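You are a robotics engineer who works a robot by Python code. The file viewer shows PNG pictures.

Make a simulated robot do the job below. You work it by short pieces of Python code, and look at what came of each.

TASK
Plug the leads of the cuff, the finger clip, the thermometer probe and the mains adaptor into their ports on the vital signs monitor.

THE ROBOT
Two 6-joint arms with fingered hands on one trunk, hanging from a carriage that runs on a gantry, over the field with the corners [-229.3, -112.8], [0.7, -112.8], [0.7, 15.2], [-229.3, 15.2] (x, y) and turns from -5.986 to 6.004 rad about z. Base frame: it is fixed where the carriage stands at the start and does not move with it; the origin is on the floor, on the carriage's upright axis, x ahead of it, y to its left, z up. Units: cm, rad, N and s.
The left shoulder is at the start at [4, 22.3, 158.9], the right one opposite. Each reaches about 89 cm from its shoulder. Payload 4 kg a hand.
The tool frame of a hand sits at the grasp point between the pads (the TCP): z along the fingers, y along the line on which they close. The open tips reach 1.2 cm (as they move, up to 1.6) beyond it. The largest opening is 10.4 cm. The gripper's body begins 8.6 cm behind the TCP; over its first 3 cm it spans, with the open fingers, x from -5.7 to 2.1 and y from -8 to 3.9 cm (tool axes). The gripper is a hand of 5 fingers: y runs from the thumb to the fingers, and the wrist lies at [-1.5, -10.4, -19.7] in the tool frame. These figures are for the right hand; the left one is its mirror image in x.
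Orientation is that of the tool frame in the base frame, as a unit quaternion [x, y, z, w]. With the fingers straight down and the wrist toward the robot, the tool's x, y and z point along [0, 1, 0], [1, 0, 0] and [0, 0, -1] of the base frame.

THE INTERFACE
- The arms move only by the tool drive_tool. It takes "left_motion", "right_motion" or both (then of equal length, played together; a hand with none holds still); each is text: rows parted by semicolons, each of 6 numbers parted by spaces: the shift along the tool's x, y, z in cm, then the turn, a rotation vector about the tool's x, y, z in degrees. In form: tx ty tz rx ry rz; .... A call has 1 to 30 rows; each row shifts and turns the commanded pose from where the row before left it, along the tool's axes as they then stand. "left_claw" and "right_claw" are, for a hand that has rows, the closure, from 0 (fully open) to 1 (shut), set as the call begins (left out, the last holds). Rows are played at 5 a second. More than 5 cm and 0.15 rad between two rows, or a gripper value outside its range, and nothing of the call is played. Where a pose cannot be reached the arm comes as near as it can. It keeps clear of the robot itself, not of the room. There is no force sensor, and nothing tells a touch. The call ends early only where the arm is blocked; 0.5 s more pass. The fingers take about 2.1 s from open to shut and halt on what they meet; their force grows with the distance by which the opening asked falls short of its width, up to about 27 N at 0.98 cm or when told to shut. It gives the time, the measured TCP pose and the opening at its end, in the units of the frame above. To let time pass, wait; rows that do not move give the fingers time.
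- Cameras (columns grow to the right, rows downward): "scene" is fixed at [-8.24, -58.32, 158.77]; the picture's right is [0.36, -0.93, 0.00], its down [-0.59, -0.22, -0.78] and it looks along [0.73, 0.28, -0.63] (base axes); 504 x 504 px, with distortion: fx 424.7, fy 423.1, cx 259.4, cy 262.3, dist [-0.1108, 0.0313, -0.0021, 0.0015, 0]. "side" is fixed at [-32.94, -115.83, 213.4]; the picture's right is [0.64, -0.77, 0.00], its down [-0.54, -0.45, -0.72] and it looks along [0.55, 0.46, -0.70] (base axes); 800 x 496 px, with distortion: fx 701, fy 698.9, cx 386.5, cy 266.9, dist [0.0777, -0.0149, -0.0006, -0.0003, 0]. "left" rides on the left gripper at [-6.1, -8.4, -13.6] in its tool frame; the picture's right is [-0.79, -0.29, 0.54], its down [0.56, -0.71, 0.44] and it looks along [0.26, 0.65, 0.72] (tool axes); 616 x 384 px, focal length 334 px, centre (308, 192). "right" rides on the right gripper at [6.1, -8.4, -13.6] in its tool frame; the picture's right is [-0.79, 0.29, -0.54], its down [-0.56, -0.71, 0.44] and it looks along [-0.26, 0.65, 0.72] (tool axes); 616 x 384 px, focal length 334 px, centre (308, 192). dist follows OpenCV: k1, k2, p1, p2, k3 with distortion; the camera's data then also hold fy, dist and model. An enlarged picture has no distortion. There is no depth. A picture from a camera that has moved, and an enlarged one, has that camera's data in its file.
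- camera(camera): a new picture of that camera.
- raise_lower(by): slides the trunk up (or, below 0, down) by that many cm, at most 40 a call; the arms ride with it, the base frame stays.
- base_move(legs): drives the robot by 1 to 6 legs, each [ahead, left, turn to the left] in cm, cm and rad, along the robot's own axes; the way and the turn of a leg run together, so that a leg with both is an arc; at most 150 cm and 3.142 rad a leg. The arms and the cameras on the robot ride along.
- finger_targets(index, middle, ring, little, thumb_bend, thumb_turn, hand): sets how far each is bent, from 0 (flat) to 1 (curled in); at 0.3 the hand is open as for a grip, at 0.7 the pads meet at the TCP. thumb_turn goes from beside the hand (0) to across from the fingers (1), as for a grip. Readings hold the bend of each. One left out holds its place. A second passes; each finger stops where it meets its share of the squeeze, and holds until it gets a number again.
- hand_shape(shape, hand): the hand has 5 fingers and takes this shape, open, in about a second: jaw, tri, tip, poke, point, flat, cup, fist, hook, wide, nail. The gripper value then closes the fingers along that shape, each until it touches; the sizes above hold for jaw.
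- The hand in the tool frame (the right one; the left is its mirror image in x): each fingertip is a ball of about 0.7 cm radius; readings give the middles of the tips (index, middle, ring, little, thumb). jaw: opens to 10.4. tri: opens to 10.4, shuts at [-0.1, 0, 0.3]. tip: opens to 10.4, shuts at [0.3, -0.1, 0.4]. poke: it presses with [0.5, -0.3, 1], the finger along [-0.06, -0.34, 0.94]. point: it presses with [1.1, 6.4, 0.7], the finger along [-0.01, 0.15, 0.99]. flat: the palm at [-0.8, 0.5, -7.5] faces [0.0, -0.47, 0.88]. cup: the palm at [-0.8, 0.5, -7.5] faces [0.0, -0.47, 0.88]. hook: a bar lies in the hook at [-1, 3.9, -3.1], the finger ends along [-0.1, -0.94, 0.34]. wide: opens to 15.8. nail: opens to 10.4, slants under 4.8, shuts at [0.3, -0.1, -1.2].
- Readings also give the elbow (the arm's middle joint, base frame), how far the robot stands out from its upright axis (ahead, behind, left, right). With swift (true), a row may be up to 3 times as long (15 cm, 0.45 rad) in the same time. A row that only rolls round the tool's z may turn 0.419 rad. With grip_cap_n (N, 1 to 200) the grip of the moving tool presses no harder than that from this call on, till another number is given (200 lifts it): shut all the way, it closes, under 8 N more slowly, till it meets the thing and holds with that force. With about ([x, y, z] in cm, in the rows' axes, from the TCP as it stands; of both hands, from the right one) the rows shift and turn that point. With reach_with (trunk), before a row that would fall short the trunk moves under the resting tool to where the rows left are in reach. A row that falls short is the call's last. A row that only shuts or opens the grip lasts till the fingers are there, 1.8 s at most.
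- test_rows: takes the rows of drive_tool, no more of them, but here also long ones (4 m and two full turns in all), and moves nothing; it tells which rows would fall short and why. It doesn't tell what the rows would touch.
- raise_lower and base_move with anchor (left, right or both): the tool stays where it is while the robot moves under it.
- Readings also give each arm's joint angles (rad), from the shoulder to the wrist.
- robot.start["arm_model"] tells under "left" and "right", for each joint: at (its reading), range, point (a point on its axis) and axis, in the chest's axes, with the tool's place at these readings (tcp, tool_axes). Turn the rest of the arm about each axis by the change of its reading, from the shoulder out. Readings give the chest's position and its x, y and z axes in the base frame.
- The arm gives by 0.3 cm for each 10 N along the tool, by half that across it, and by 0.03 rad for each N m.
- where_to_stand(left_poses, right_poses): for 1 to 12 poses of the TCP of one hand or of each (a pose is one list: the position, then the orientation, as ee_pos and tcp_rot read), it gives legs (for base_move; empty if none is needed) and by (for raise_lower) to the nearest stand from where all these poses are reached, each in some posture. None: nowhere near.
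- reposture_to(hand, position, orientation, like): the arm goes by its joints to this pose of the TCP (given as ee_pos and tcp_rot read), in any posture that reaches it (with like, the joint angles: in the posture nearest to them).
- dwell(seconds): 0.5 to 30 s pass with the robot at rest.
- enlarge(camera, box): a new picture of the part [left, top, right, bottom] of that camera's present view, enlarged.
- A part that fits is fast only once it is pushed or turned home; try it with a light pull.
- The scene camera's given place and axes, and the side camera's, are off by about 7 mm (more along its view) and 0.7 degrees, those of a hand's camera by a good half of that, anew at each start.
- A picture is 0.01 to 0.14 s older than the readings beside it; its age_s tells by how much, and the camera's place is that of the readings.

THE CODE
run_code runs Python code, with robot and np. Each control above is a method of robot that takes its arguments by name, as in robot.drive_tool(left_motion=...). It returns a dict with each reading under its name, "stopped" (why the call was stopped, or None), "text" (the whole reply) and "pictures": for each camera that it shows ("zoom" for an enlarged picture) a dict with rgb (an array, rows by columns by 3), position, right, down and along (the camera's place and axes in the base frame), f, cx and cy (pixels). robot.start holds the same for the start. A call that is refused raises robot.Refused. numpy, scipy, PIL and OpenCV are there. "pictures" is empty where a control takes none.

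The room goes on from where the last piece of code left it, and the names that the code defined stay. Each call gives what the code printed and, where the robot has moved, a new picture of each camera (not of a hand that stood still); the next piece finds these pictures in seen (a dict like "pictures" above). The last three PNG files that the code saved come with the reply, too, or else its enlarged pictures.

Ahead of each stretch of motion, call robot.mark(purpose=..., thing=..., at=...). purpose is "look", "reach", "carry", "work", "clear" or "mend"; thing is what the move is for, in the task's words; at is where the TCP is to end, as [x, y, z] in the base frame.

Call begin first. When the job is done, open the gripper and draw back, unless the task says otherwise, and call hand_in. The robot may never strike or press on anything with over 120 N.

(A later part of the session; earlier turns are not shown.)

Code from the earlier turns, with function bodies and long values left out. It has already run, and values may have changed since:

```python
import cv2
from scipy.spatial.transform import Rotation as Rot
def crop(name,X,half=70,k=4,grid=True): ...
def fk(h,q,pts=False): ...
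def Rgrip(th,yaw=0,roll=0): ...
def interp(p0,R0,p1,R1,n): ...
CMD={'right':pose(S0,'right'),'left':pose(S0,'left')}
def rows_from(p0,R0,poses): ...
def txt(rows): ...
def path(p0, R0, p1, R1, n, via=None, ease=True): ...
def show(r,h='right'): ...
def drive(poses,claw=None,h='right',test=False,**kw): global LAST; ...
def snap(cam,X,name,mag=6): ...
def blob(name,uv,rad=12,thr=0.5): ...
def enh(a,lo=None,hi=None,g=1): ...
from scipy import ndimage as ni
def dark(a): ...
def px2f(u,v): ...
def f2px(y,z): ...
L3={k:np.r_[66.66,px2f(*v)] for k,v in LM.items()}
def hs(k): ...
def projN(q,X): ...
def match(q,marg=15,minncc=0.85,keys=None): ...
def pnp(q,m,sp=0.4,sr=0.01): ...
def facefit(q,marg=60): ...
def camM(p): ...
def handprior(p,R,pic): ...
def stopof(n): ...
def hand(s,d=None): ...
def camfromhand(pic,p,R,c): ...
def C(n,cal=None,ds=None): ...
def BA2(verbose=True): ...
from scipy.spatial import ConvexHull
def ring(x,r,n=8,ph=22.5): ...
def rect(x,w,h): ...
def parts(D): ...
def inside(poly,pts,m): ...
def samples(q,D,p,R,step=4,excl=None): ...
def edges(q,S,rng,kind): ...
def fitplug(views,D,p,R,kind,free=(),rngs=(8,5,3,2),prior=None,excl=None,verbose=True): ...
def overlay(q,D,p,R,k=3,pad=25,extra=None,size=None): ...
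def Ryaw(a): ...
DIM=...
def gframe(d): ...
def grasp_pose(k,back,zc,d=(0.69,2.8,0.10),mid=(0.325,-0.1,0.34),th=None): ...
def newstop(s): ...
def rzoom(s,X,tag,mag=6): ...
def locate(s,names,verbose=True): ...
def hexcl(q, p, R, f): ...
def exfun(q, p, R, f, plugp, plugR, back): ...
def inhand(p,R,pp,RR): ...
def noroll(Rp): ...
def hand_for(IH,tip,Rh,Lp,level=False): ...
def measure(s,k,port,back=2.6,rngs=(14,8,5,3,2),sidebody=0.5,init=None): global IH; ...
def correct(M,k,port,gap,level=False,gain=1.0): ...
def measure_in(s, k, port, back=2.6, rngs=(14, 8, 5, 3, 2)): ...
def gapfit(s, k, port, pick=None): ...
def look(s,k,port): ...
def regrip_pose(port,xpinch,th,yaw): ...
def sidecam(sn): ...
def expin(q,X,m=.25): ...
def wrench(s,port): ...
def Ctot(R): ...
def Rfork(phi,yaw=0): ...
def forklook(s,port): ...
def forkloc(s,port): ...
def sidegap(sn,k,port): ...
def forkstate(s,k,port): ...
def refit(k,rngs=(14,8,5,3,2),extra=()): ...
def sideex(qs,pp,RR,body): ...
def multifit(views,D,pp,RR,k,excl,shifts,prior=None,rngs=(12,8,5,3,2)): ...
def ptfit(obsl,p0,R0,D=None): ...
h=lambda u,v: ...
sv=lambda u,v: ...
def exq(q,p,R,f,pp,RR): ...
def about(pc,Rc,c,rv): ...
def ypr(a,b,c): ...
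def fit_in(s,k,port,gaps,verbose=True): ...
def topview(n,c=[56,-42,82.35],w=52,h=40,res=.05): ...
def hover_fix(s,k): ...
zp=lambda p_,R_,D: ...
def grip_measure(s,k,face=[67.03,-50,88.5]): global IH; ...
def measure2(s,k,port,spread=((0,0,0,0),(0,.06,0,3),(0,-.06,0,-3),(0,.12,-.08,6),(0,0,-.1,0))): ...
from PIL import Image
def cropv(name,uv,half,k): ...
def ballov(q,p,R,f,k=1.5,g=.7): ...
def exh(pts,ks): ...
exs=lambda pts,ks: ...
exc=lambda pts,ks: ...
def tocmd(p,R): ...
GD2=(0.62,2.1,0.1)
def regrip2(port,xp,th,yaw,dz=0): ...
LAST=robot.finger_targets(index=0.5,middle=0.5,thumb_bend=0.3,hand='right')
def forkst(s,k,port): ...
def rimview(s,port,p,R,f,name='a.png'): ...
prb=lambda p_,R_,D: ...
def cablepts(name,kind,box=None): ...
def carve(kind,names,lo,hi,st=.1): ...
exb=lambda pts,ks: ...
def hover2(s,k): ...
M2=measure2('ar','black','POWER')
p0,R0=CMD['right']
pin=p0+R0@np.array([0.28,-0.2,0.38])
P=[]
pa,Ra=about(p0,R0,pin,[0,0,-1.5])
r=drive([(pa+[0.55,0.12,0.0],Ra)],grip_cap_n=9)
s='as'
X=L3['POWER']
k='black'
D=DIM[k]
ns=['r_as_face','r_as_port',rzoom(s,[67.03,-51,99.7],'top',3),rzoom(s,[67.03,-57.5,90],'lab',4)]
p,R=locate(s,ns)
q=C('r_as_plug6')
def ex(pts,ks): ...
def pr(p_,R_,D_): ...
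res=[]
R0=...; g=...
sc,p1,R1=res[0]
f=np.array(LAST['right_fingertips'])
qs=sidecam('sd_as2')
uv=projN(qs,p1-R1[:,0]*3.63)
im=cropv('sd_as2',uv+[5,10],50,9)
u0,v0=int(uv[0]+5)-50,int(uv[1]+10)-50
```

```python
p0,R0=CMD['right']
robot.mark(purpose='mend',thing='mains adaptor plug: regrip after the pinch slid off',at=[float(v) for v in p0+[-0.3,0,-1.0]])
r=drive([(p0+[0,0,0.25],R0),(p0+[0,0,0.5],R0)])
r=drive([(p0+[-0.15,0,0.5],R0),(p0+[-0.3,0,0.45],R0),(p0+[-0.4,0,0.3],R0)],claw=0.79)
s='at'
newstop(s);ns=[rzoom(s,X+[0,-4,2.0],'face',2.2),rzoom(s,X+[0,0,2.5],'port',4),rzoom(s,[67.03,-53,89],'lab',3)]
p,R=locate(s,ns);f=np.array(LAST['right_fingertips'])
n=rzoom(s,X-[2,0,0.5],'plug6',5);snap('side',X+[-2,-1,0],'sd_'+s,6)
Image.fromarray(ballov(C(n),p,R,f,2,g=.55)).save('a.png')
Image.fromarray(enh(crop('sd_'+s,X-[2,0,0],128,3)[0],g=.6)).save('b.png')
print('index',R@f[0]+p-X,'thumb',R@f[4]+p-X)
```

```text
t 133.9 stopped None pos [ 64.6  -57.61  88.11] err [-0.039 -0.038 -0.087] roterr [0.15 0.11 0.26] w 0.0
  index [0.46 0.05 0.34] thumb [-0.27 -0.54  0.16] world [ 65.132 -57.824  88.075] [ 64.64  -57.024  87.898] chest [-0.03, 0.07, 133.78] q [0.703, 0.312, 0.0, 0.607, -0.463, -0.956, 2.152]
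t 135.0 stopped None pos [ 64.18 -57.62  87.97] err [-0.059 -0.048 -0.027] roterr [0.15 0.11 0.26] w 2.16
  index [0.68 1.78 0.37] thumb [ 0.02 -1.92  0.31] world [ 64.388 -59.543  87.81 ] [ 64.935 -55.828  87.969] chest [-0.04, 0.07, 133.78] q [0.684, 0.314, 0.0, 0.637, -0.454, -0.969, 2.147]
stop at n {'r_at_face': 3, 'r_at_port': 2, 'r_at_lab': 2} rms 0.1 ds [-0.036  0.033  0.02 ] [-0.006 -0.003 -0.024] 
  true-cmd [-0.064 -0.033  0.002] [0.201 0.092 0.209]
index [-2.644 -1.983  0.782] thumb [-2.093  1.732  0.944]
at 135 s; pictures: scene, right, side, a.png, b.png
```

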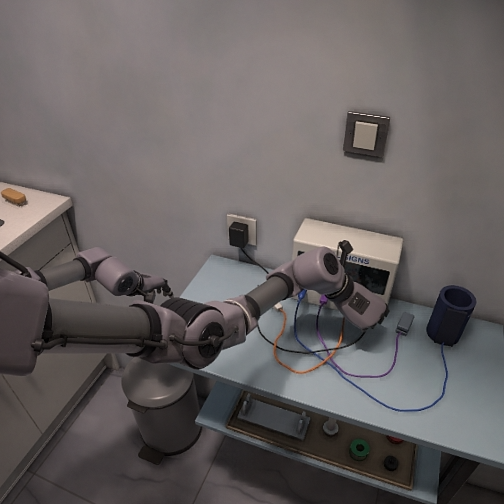

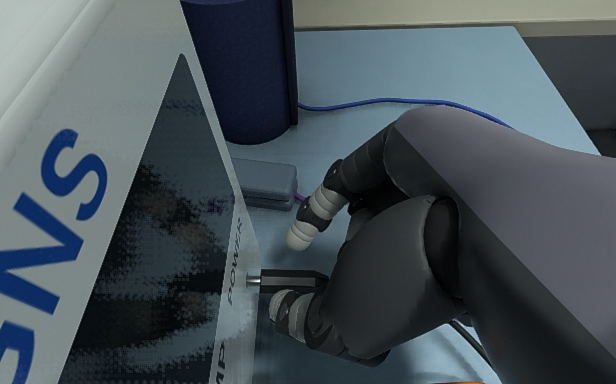

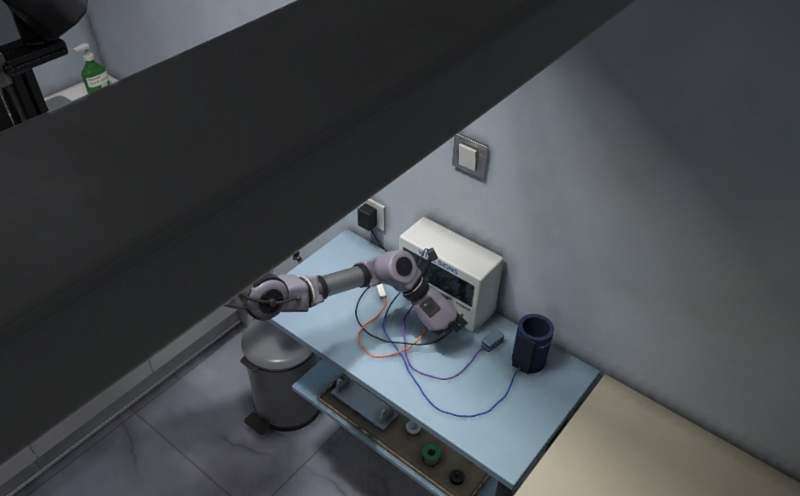

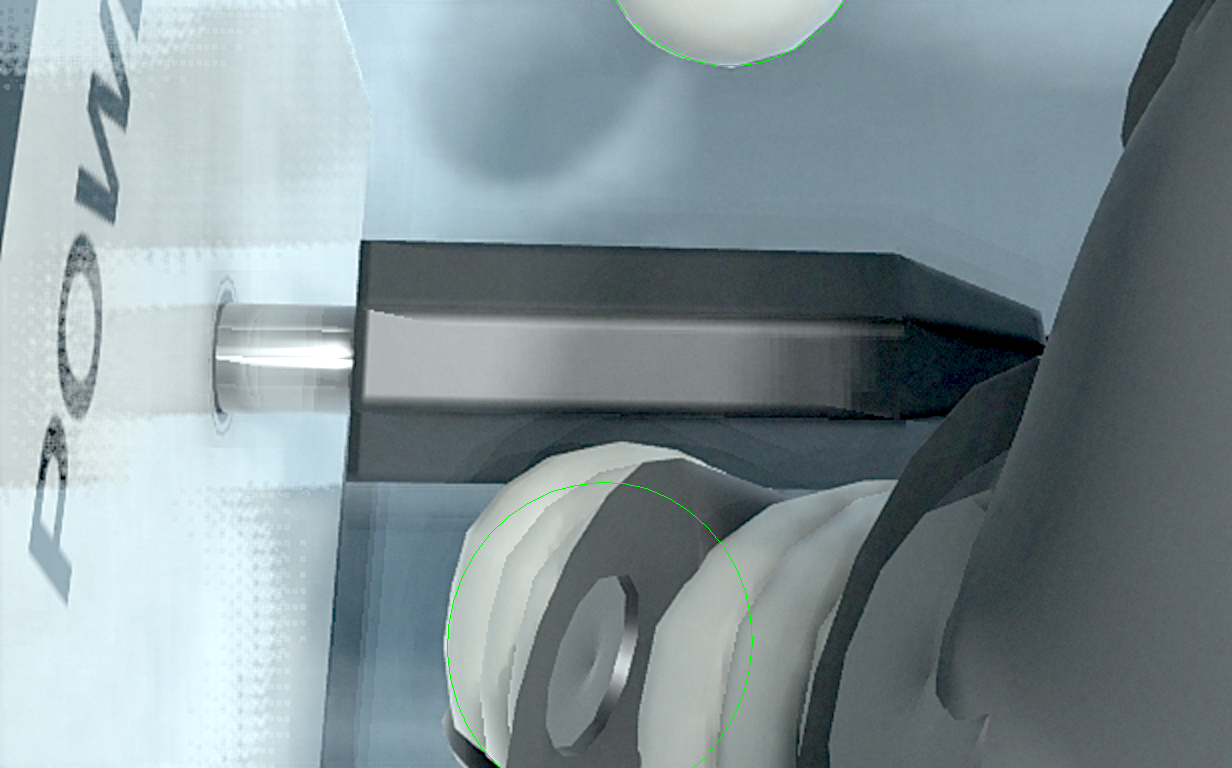

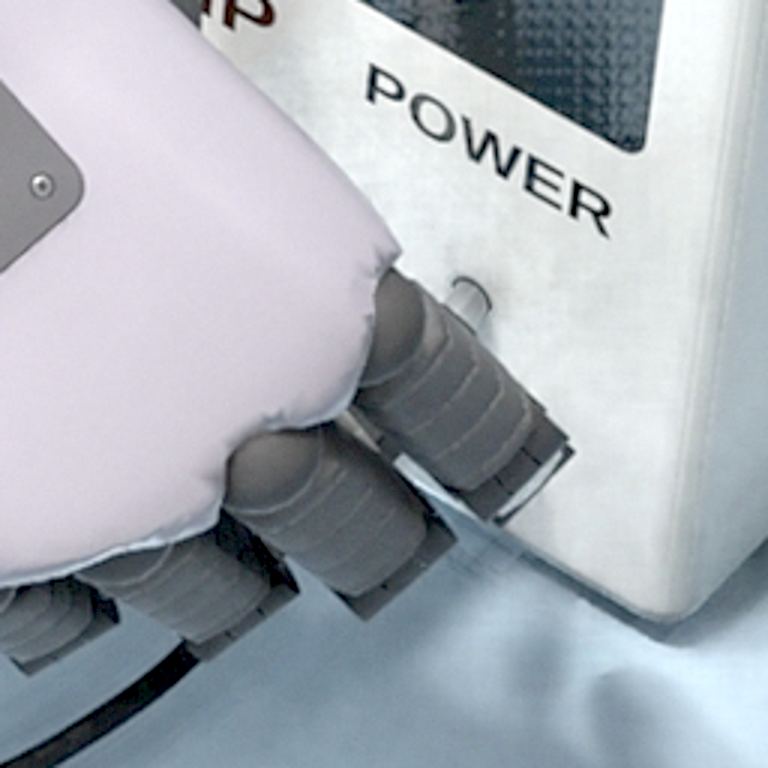

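```python
q=C('r_at_plug6');qs=sidecam('sd_at')
def ex(pts,ks):
    u,v=pts[:,0]*2,pts[:,1]*2
    return ((ks==0)&((u>1025)|((u>490)&(v>340))))|((ks==1)&((u<235)|(u>345)))
def pr(p_,R_,D_):
    t=p_+R_[:,0]*((X[0]+.05-p_[0])/R_[0,0]);return np.repeat((t-X)[1:]/.03,8)
res=[]
for g in (.62,.72):
  for a,b,c in((0,-10,-15),(2,-8,-20),(0,-5,-15),(3,-12,-20)):
    R0=ypr(a,b,c)
    _,p1,R1=fitplug([q],D,X-R0[:,0]*g,R0,k,rngs=(10,6,4,2),excl={0:ex},prior=pr,verbose=False)
    E=edges(q,samples(q,D,p1,R1,excl=ex),2,k);V=parts(D)
    sc=sum(abs((projN(q,(V[kk][i]*(1-t)+V[kk][j]*t)@R1.T+p1)-u)@nn)<.9 for kk,i,j,t,u,nn in E)
    res.append((sc,p1,R1))
res.sort(key=lambda t:-t[0])
for sc,p1,R1 in res[:6]: print('  score',sc,'shoulder-port',p1-X,'ypr',Rot.from_matrix(R1).as_euler('ZYX',degrees=True).round(1),'pinch',p1-R1[:,0]*1.8-X)
sc,p1,R1=res[0]
Image.fromarray(enh(overlay(q,D,p1,R1,size=1000,pad=40,extra=[X]),g=.55)[:560]).save('a.png')
Image.fromarray(enh(overlay(qs,D,p1,R1,size=800,pad=30,extra=[X]),g=.55)).save('b.png')
print('camera dir',q['position']-p1)
```

```text
score 150 shoulder-port [-0.675 -0.006 -0.102] ypr [  1.   -8.2 -19.8] pinch [-2.456 -0.036 -0.361]
  score 149 shoulder-port [-0.675 -0.006 -0.103] ypr [  1.   -8.3 -19.8] pinch [-2.456 -0.037 -0.362]
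  score 149 shoulder-port [-0.675 -0.006 -0.102] ypr [  1.   -8.2 -19.8] pinch [-2.456 -0.036 -0.36 ]
  score 149 shoulder-port [-0.675 -0.006 -0.102] ypr [  1.   -8.2 -19.8] pinch [-2.456 -0.036 -0.36 ]
  score 148 shoulder-port [-0.676 -0.003 -0.105] ypr [  0.8  -8.2 -17. ] pinch [-2.458 -0.026 -0.361]
  score 147 shoulder-port [-0.676 -0.003 -0.105] ypr [  0.8  -8.2 -17. ] pinch [-2.458 -0.026 -0.361]
camera dir [-2.857  6.188 16.706]
at 135 s; pictures: a.png, b.png
```

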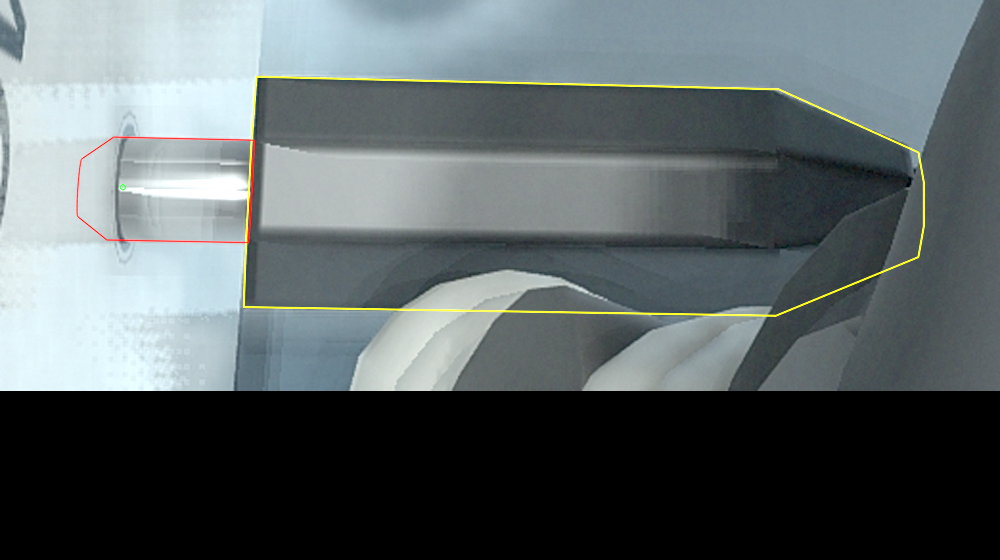

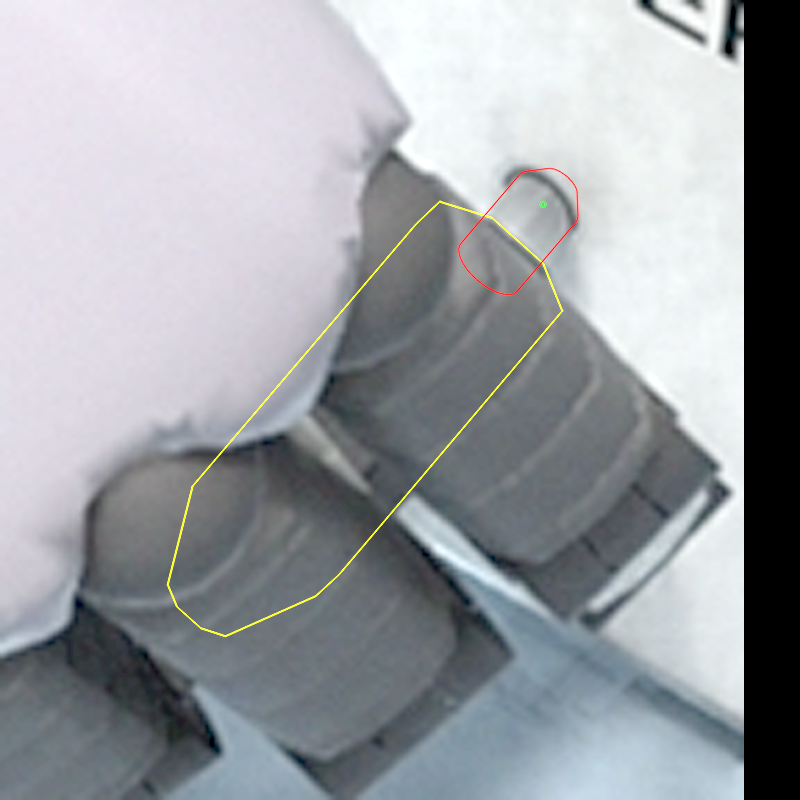

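```python
PB=(p1.copy(),R1.copy())
c=p1-R1[:,0]*1.9
Rt=Rgrip(40,1,-10)@gframe(GD2).T
pt=c-Rt@np.array([0.28,-0.13,0.32])
Re=Ryaw(-8)@Rt;pe=X-[1.6,0,0]-Re@np.array([0.1,-0.1,0.25])
print('camera now',pt+Rt@[6.1,-8.4,-13.6],'end',pe+Re@[6.1,-8.4,-13.6],'knuckles',pt+Rt@[-3.6,3,-3.4],pt+Rt@[-5.4,2,-4.5],'thumb mcp',pt+Rt@[0,-3.2,-4.1],'body',pt+Rt@[-5.7,-8,-10])
ptc=pt-np.array([-0.03,0.0,-0.05]);Rtc=Rot.from_rotvec(-np.radians([0.2,0.0,0.2])).as_matrix()@Rt
p0,R0=CMD['right']
P=path(p0,R0,ptc,Rtc,4)
for pp_,RR_ in P: print((pp_+RR_@[.68,1.78,.37]-X).round(2),(pp_+RR_@[0.02,-1.92,.31]-X).round(2))
r=drive(P)
def blackfit(s,g0,inits,umax=None):
    newstop(s);ns=[rzoom(s,X+[0,-4,2.0],'face',2.2),rzoom(s,X+[0,0,2.5],'port',4),rzoom(s,[67.03,-53,89],'lab',3)]
    p,R=locate(s,ns);f=np.array(LAST['right_fingertips'])
    n=rzoom(s,X-[1.8,0,0.1],'plug6',5.5);snap('side',X+[-2,-1,0],'sd_'+s,6);q=C(n)
    e0=hexcl(q,p,R,f);e1=expin(q,X,.1);ut=projN(q,R@f[4]+p);ur=projN(q,X-[3.6,0,0])
    ex=lambda pts,ks:(e0(pts,ks)|e1(pts,ks)|((pts[:,0]>ut[0]-95)&(pts[:,1]>ut[1]-130))|(pts[:,0]>ur[0]))
    res=[]
    for g in g0:
      for a,b,c in inits:
        R0=ypr(a,b,c)
        try: _,p1,R1=fitplug([q],D,X-R0[:,0]*g,R0,k,rngs=(10,6,4,2),excl={0:ex},prior=pr,verbose=False)
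        except Exception: continue
        E=edges(q,samples(q,D,p1,R1,excl=ex),2,k);V=parts(D)
        sc=sum(abs((projN(q,(V[kk][i]*(1-t)+V[kk][j]*t)@R1.T+p1)-u)@nn)<.9 for kk,i,j,t,u,nn in E)
        res.append((sc,p1,R1))
    res.sort(key=lambda t:-t[0])
    for sc,p1,R1 in res[:3]: print('  score',sc,'shoulder-port',p1-X,'ypr',Rot.from_matrix(R1).as_euler('ZYX',degrees=True).round(1))
    sc,p1,R1=res[0];a=R1[:,0];yl=np.cross([0,0,1],a);yl/=np.linalg.norm(yl);B=np.array([a,yl,np.cross(a,yl)])
    print('  index',B@(R@f[0]+p-p1),'thumb',B@(R@f[4]+p-p1),'world mid',(R@(f[0]+f[4])/2+p-X),'tilt',LAST['chest axes'][0],'gapfit',gapfit2(q))
    im=ballov(q,p,R,f,2,g=.55)
    for V,cc in zip(parts(D),((255,255,0),(255,0,0))):
        u=projN(q,V@R1.T+p1);cv2.polylines(im,[(u[ConvexHull(u).vertices]*2).round().astype(np.int32)],True,cc,1)
    Image.fromarray(im).save('a.png')
    Image.fromarray(enh(overlay(sidecam('sd_'+s),D,p1,R1,size=700,pad=40,extra=[X]),g=.55)).save('b.png')
    return p,R,f,p1,R1
def gapfit2(q):
    im=q['rgb'].astype(np.float32);xs=np.arange(0.2,-1.5,-0.005)
    v=q['position']-X;v[0]=0;v/=np.linalg.norm(v);w=np.cross([1,0,0],v);o=[]
    for sg in(-.42,.42):
        uv=projN(q,X+w*sg+v*.35+np.outer(xs,[1,0,0]))-.5
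        pr_=cv2.remap(im,uv[None,:,0].astype(np.float32),uv[None,:,1].astype(np.float32),cv2.INTER_LINEAR)[0].mean(1)
        o.append(xs[np.gradient(ni.gaussian_filter1d(-pr_,2)).argmax()])
    return np.round(o,3)
p,R,f,p1,R1=blackfit('au',(.62,.72),((1,-8,-20),(0,-11,-20),(0,-5,-15)))
```

```text
camera now [ 61.621 -48.129 100.77 ] end [ 64.099 -47.822 101.212] knuckles [ 58.527 -59.401  86.933] [ 56.733 -57.962  86.535] thumb mcp [ 62.115 -53.815  89.728] body [ 55.247 -47.264  90.235]
[-2.6  -1.96  0.62] [-2.08  1.76  0.65]
[-2.61 -1.97  0.37] [-2.17  1.76  0.2 ]
[-2.63 -1.97  0.12] [-2.25  1.75 -0.24]
[-2.64 -1.97 -0.05] [-2.31  1.74 -0.53]
t 136.2 stopped None pos [ 64.04 -57.63  86.65] err [-0.02  -0.017 -0.135] roterr [0.43 0.36 0.11] w 2.19
  index [0.68 1.78 0.37] thumb [ 0.02 -1.92  0.31] world [ 64.367 -59.532  86.853] [ 64.694 -55.816  86.397] chest [-0.01, 0.07, 133.79] q [0.583, 0.298, 0.0, 0.628, -0.742, -0.792, 2.37]
stop au n {'r_au_face': 4, 'r_au_port': 4, 'r_au_lab': 2} rms 0.08 ds [-0.01   0.026  0.083] [-0.01  -0.006 -0.01 ] 
  true-cmd [-0.018  0.017 -0.035] [0.401 0.35  0.138]
  score 180 shoulder-port [-0.668 -0.011 -0.118] ypr [  1.3  -9.1 -19.2]
  score 179 shoulder-port [-0.668 -0.011 -0.118] ypr [  1.3  -9.1 -19.2]
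  score 179 shoulder-port [-0.663 -0.014 -0.122] ypr [  1.5  -9.4 -18.8]
  index [-2.004 -1.894  0.338] thumb [-1.67   1.814 -0.18 ] world mid [-2.493 -0.094 -0.33 ] tilt [1.0, 0.0, 0.0002] gapfit [-0.71  -0.785]
at 136 s; pictures: scene, right, side, a.png, b.png
```

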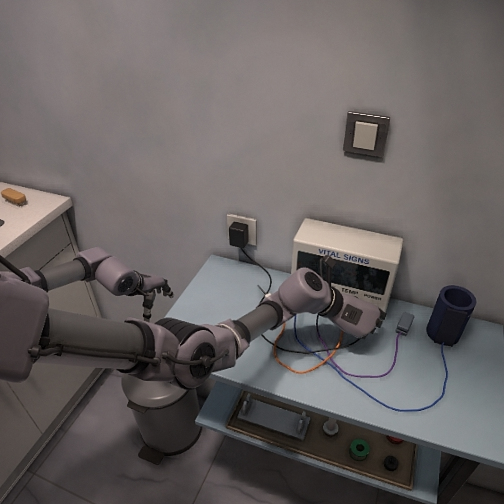

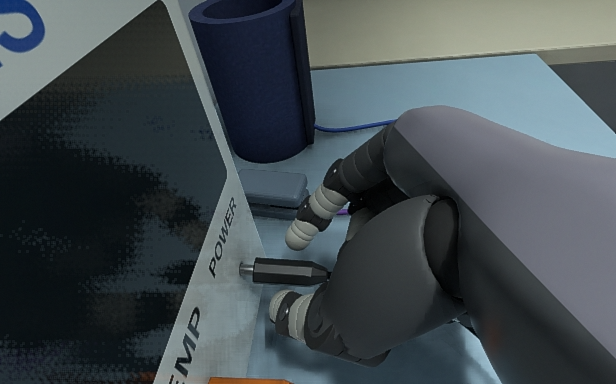

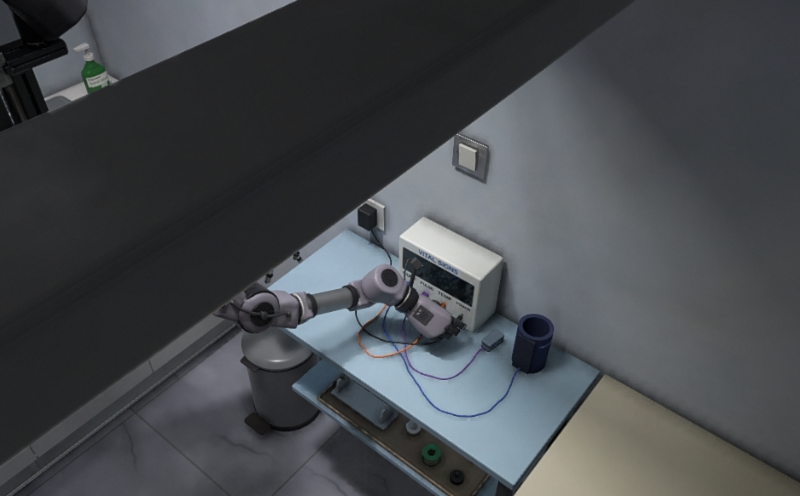

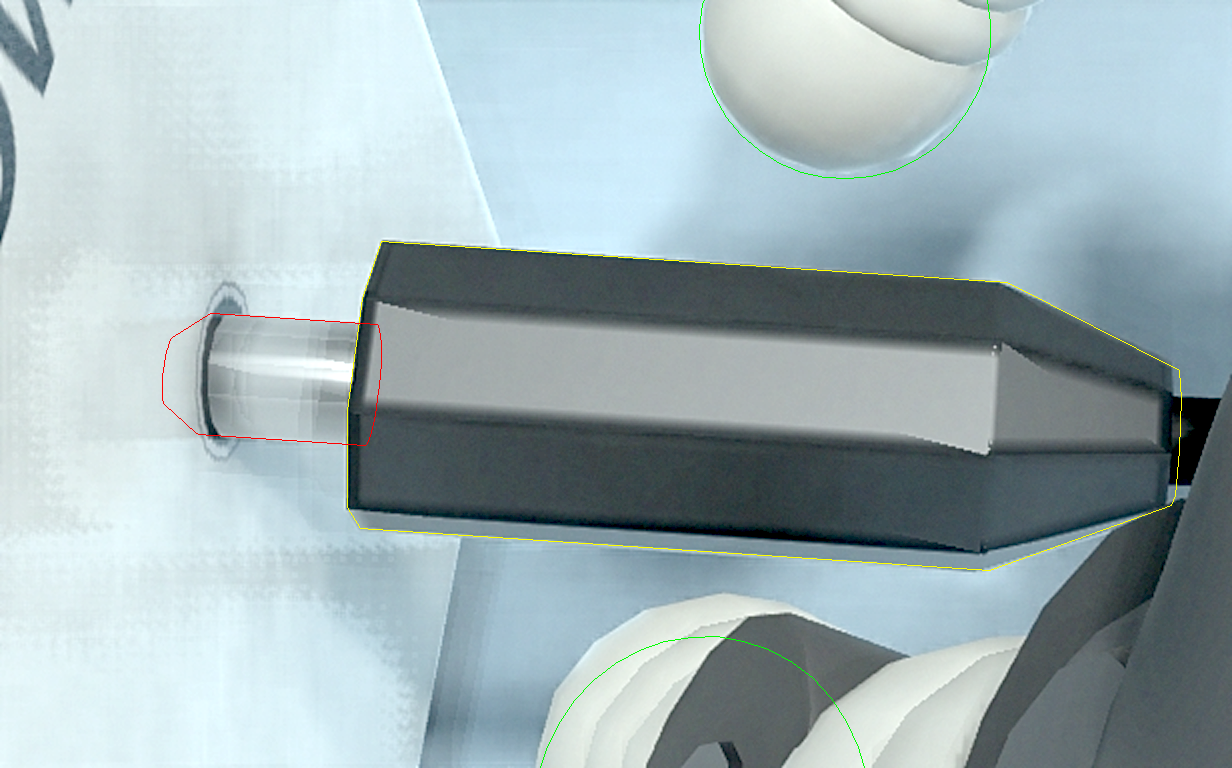

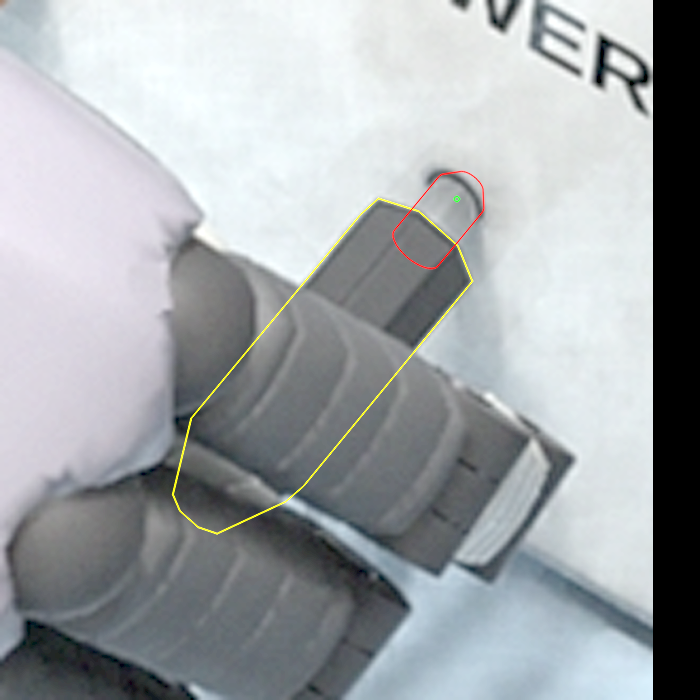

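```python
p0,R0=CMD['right']
p1_=p0+[0.0,0.0,-0.08]
r=drive([(p1_,R0)]*3,claw=1.0,grip_cap_n=16)
p,R,f,p1,R1=blackfit('av',(.62,.72),((1,-8,-20),(0,-11,-20),(0,-5,-15),(3,-8,-25)))
```

```text
t 138.1 stopped None pos [ 63.92 -57.72  86.56] err [-0.14  -0.107 -0.145] roterr [0.31 0.22 0.07] w 1.04
  index [0.69 1.03 0.34] thumb [-0.15 -0.95  0.27] world [ 64.406 -58.889  86.783] [ 64.202 -56.817  86.24 ] chest [-0.03, 0.06, 133.78] q [0.581, 0.3, 0.0, 0.628, -0.742, -0.791, 2.372]
stop av n {'r_av_face': 4, 'r_av_port': 3, 'r_av_lab': 2} rms 0.06 ds [ 0.003 -0.013  0.021] [ 0.016 -0.002 -0.026] 
  true-cmd [-0.11  -0.122 -0.024] [0.352 0.272 0.057]
  score 87 shoulder-port [-0.644 -0.122 -0.144] ypr [  9.6 -11.7 -29.7]
  score 81 shoulder-port [-0.573 -0.131 -0.161] ypr [ 11.5 -14.5 -29.2]
  score 80 shoulder-port [-0.582 -0.138 -0.173] ypr [ 12.  -15.2 -29.1]
  index [-2.083 -0.895  0.423] thumb [-2.05   1.183 -0.136] world mid [-2.692 -0.323 -0.423] tilt [1.0, 0.0, 0.0] gapfit [-1.025 -1.005]
at 138 s; pictures: scene, right, side, a.png, b.png
```

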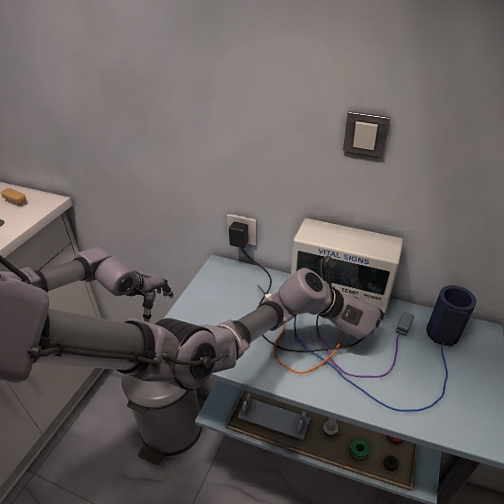

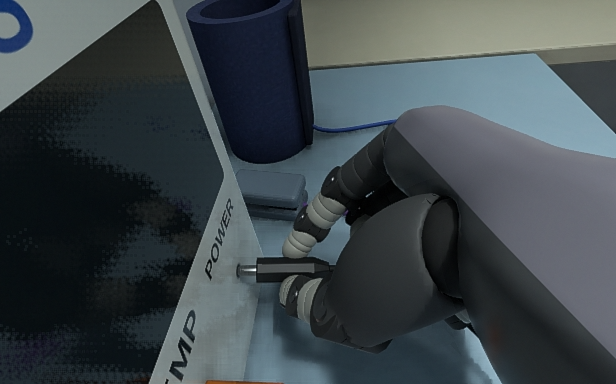

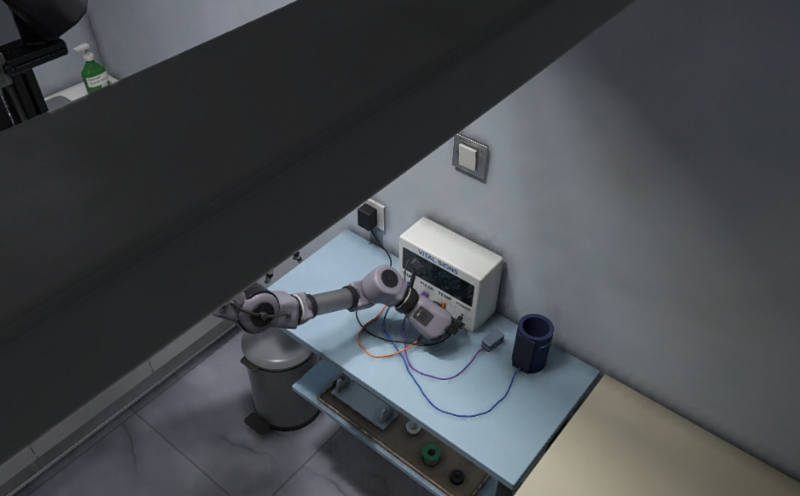

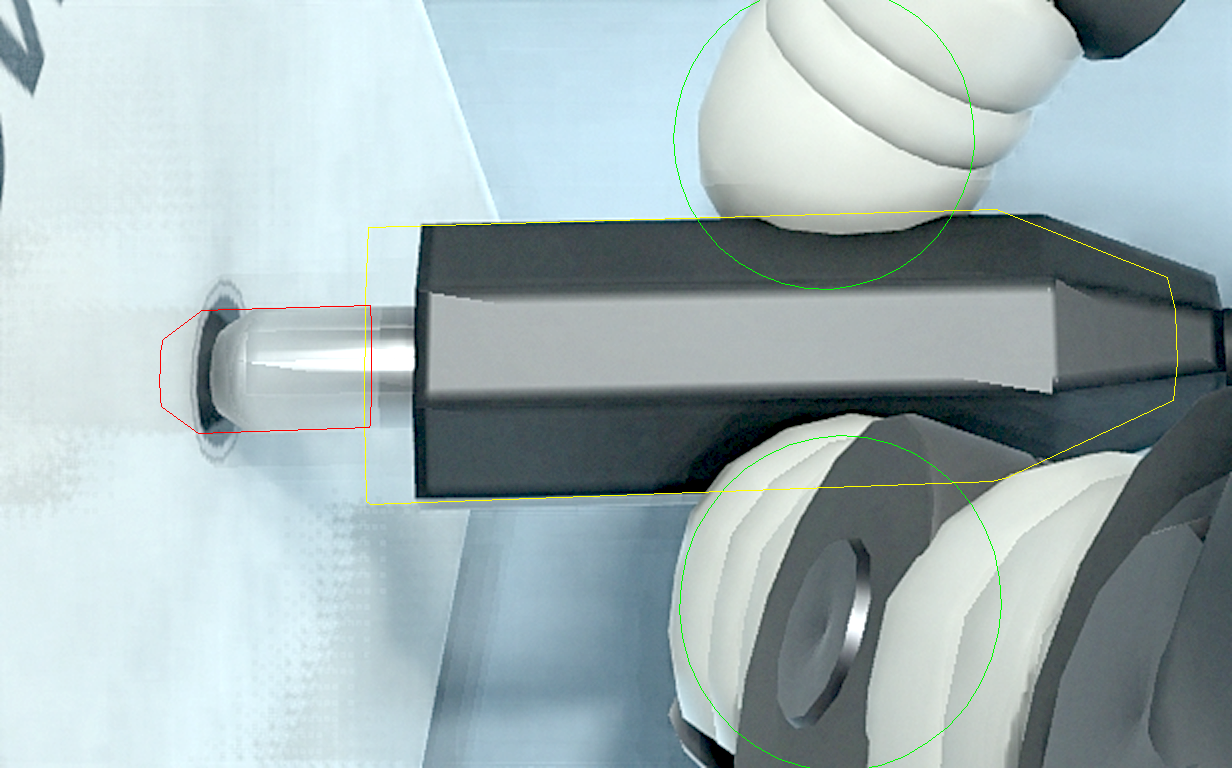

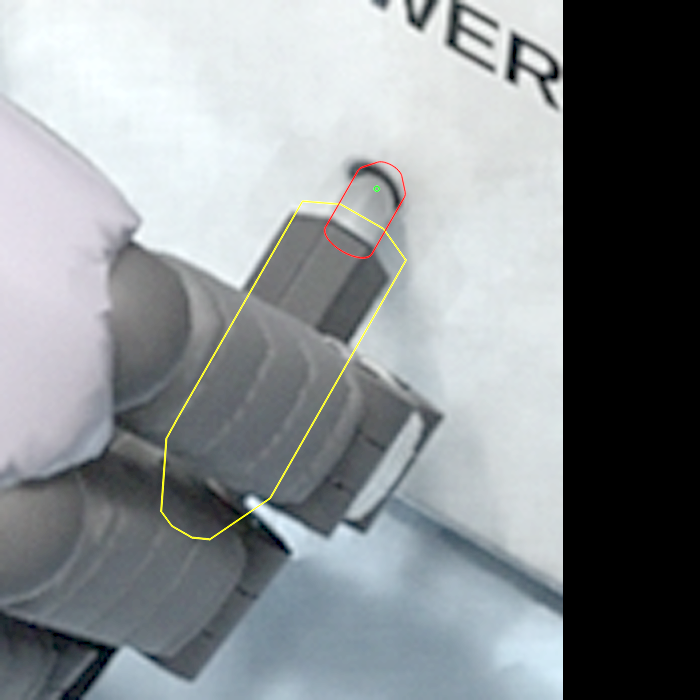

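```python
q=C('r_av_plug6');qs=sidecam('sd_av')
e0=hexcl(q,p,R,f);ut=projN(q,R@f[4]+p)
ex=lambda pts,ks:(e0(pts,ks)|((pts[:,0]>ut[0]-95)&(pts[:,1]>ut[1]-130))|(pts[:,0]>600)|((ks==1)&(pts[:,0]<122)))
R0=ypr(7,-9,-25);p0_=X+[0,0,0]-R0[:,0]*0.92
e1=sideex(qs,p0_,R0,.9);e2=expin(qs,X,.2)
exs=lambda a,b:e1(a,b)|e2(a,b)
pp,RR=multifit([q,qs],D,p0_,R0,k,{0:ex,1:exs},[((dx,0,dz),a) for dx in(-.05,.05) for dz in(-.05,.05) for a in(-3,0,3)],rngs=(8,5,3,2))
tip=pp+RR[:,0]*D['Lp'];a=RR[:,0];yl=np.cross([0,0,1],a);yl/=np.linalg.norm(yl);B=np.array([a,yl,np.cross(a,yl)])
print('tip-port',tip-X,'index',B@(R@f[0]+p-pp),'thumb',B@(R@f[4]+p-pp))
Image.fromarray(np.hstack([enh(overlay(q,D,pp,RR,size=900,pad=40,extra=[X,tip]),g=.6)[:700],enh(overlay(qs,D,pp,RR,size=700,pad=20,extra=[X,tip]),g=.6)])).save('a.png')
M=dict(p=p,R=R,pp=pp,RR=RR,tip=tip,ih=inhand(p,R,pp,RR))
```

```text
score 185 [ 66.135 -57.658  86.92 ] [  7.699 -10.112 -24.352]
tip-port [-0.002  0.007  0.025] index [-1.826 -1.008  0.308] thumb [-1.846  1.074 -0.238]
at 138 s; pictures: a.png
```

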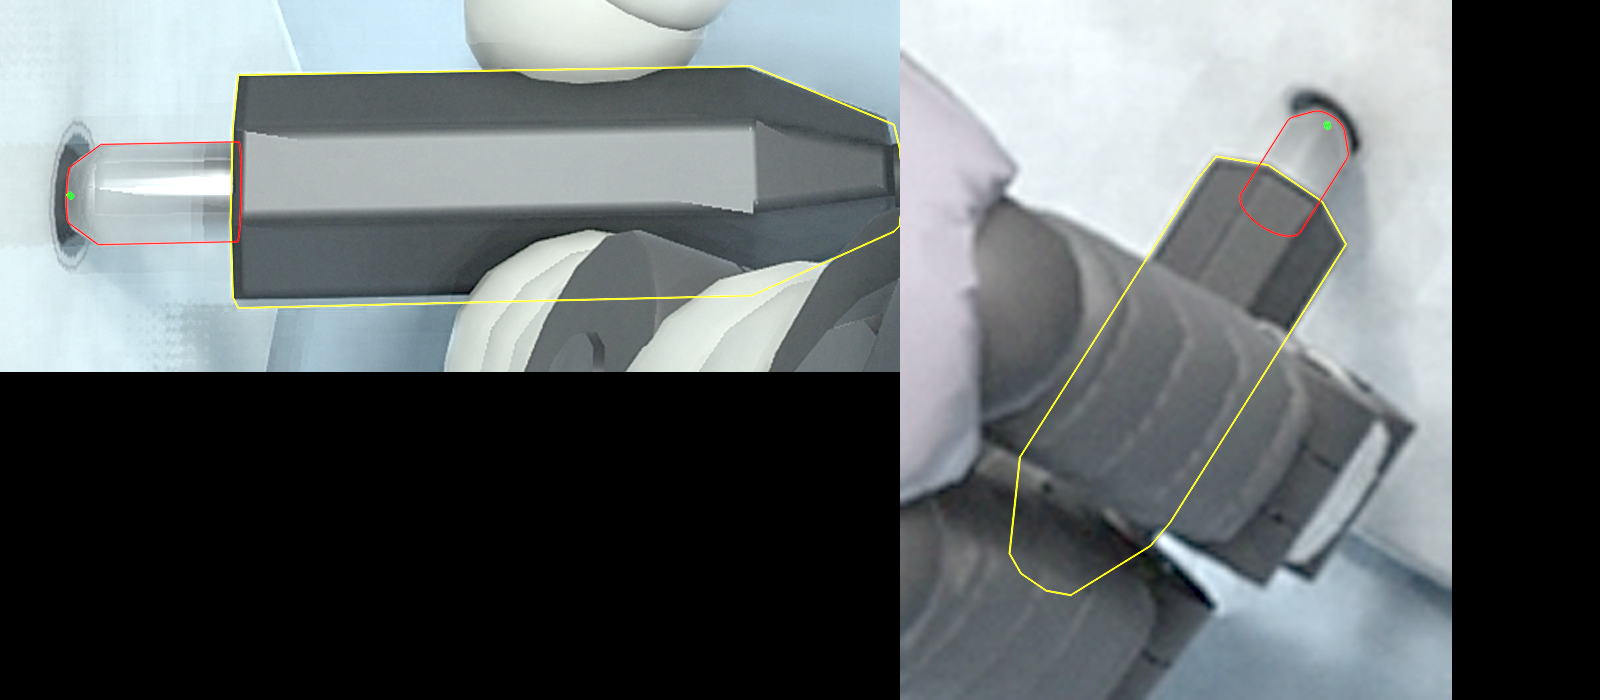

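```python
IH=M['ih']
dR=Rot.from_euler('x',16,degrees=True).as_matrix()@noroll(M['RR'])
tgt=X-[0.22,0,0]
pn=tgt+dR@(M['p']-M['tip']);Rn=dR@M['R']
print('camera',pn+Rn@[6.1,-8.4,-13.6],'end',pn+[1.4,0,0]+Ryaw(-4)@Rn@[6.1,-8.4,-13.6],'palm edge',pn+[1.4,0,0]+Ryaw(-4)@Rn@[2.4,-3,-8],'idx knuckle',pn+[1.4,0,0]+Rn@[2.0,3,-3],'knuckles',pn+Rn@[-3.6,3,-3.4])
ptc=pn-np.array([-0.08,-0.03,-0.06]);Rtc=Rot.from_rotvec(-np.radians([0.25,0.1,0.15])).as_matrix()@Rn
p0,R0=CMD['right'];tl=IH[0]+IH[1][:,0]*D['Lp']
t0=p0+R0@tl;t1=ptc+Rtc@tl;w=Rot.from_matrix(Rtc@R0.T).as_rotvec();print(t1-t0,np.degrees(w))
P=[]
for s_,b in ((0.1,0.7),(0.3,1.2),(0.55,1.3),(0.8,1.2),(0.95,1.05),(1,1)):
    Rr=Rot.from_rotvec(w*s_).as_matrix()@R0;t=t0+(t1-t0)*np.array([b,s_,s_]);P.append((t-Rr@tl,Rr))
drive(P,test=True)
robot.mark(purpose='carry',thing='mains adaptor plug, squared to POWER',at=[float(v) for v in ptc])
r=drive(P)
M=measure2('aw','black','POWER')
```

```text
camera [ 65.165 -52.138 103.479] end [ 66.927 -52.252 103.479] palm edge [ 64.451 -55.554  95.918] idx knuckle [ 64.263 -60.936  90.197] knuckles [ 58.143 -58.708  88.13 ]
[-0.247 -0.108  0.004] [16.077 11.249 -6.252]
max step 0.19346096407134855 0.08985778227135457
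every row is in reach
right fingertips at the last pose, as now bent (base frame): [[64.0, -58.5, 87.0], [60.4, -56.6, 91.8], [58.7, -55.7, 91.8], [57.4, -54.8, 91.7], [64.0, -56.3, 87.2]]
t 139.6 stopped None pos [ 63.74 -57.35  87.31] err [-0.051  0.    -0.008] roterr [ 0.2  -0.26  0.22] w 1.03
  index [0.69 1.03 0.34] thumb [-0.09 -0.96  0.19] world [ 64.101 -58.568  87.116] [ 64.092 -56.433  87.287] chest [-0.0, 0.07, 133.78] q [0.803, 0.316, 0.0, 0.476, -0.368, -1.025, 2.08]
stop aw n {'r_aw_face': 2, 'r_aw_port': 2} rms 0.05 ds [-0.021  0.053 -0.004] [-0.006 -0.001  0.006] 
  true-cmd [-0.03   0.059 -0.06 ] [ 0.222 -0.167  0.185]
score 192 [ 65.954 -57.384  87.132] [ 1.18   1.207 -7.984]
tip-port [-0.162  0.18   0.058] axis [ 1.     0.021 -0.021] in-hand change [0.007 0.071 0.067] 
index in plug [-1.854 -1.088 -0.109] thumb [-1.821  1.047  0.064] tilt [1.0, 0.0, 0.0003]
at 140 s; pictures: scene, right, side, a.png
```

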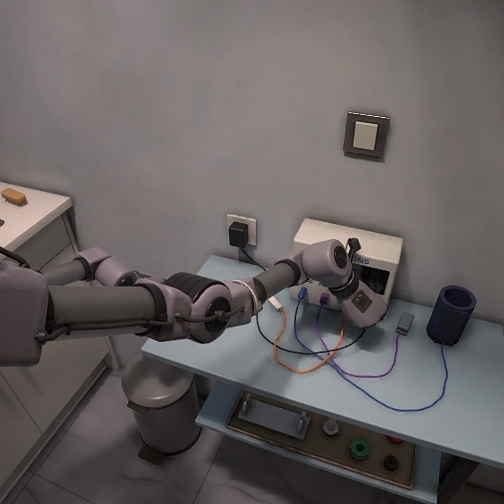

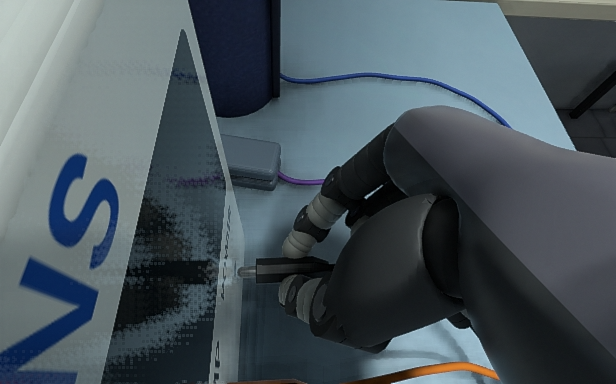

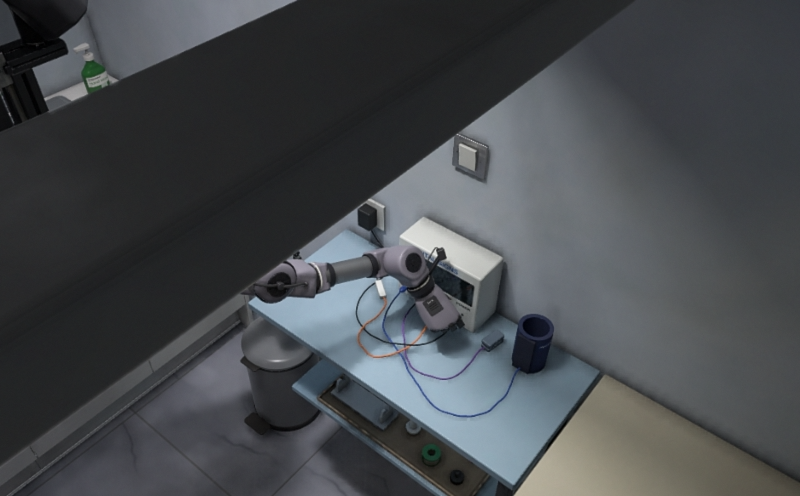

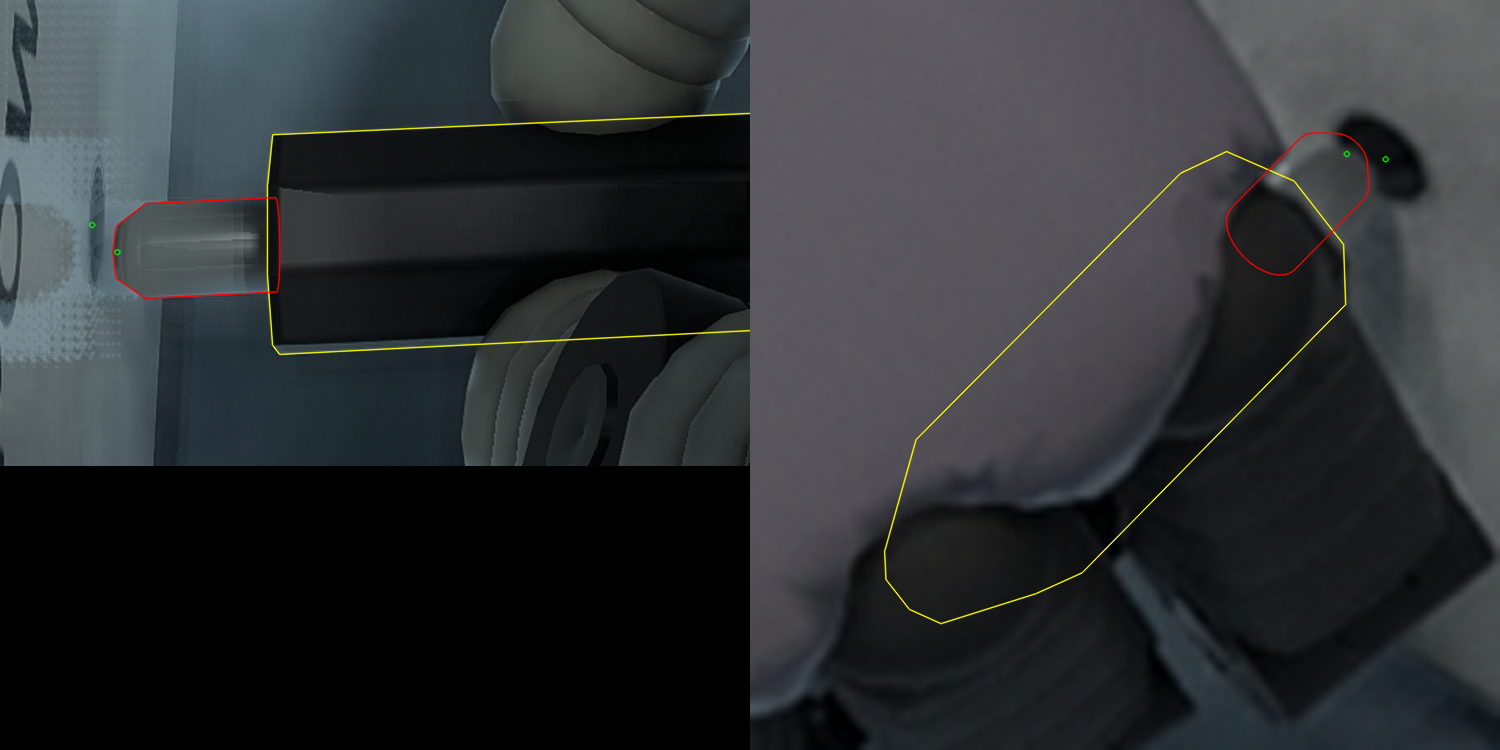

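```python
IH=M['ih']
p0,R0=CMD['right'];tl=IH[0]+IH[1][:,0]*D['Lp'];t0=p0+R0@tl
pa,Ra=about(p0,R0,t0,[0,0,-1.0]);pa=pa+[0,-0.15,-0.03]
pin=pa+Ra@np.array([0.3,0.03,0.27])
P=[(pa,Ra),(pa+[0.15,0,0],Ra),(pa+[0.35,0,0],Ra)]
for x,s_ in ((0.6,0.25),(0.85,0.6),(1.1,0.9),(1.3,1.0)):
    pb_,Rb_=about(pa,Ra,pin,[0,0,-3.6*s_]);P.append((pb_+[x,0.17*s_,0.11*s_],Rb_))
robot.mark(purpose='work',thing='press the mains adaptor plug home in POWER',at=[float(v) for v in P[-1][0]])
r=drive(P,grip_cap_n=21);print(r['chest axes'][0])
p,R,f,p1,R1=blackfit('ax',(.1,.3,.5,.7),((0,0,-8),(3,-3,-15),(-3,3,-8)))
```

```text
t 141.4 stopped None pos [ 64.15 -57.23  87.08] err [-0.953  0.024 -0.318] roterr [0.4  0.62 0.55] w 0.86
  index [0.69 1.03 0.34] thumb [-0.23 -0.9   0.22] world [ 64.417 -58.471  86.877] [ 64.448 -56.331  86.957] chest [-0.13, 0.05, 133.59] q [1.026, 0.297, 0.0, 0.044, -0.517, -0.88, 2.258]
[1.0, -0.0003, -0.0016]
stop ax n {'r_ax_port': 1, 'r_ax_lab': 1} rms 0.03 ds [-0.043 -0.002  0.025] [-0.001 -0.005 -0.008] 
  true-cmd [-0.99   0.066 -0.254] [0.363 0.66  0.565]
  score 63 shoulder-port [0.095 0.209 0.005] ypr [  3.3  -6.7 -13.4]
  score 24 shoulder-port [-1.086  0.227  0.759] ypr [-16.5  32.6  13.8]
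  score 23 shoulder-port [-0.206  0.02  -0.037] ypr [-3.2 -7.9 -6.2]
  index [-2.794 -0.934  0.207] thumb [-2.632  1.201  0.267] world mid [-2.631  0.186 -0.074] tilt [1.0, -0.0003, -0.0016] gapfit [-0.92 -0.91]
at 141 s; pictures: scene, right, side, a.png, b.png
```

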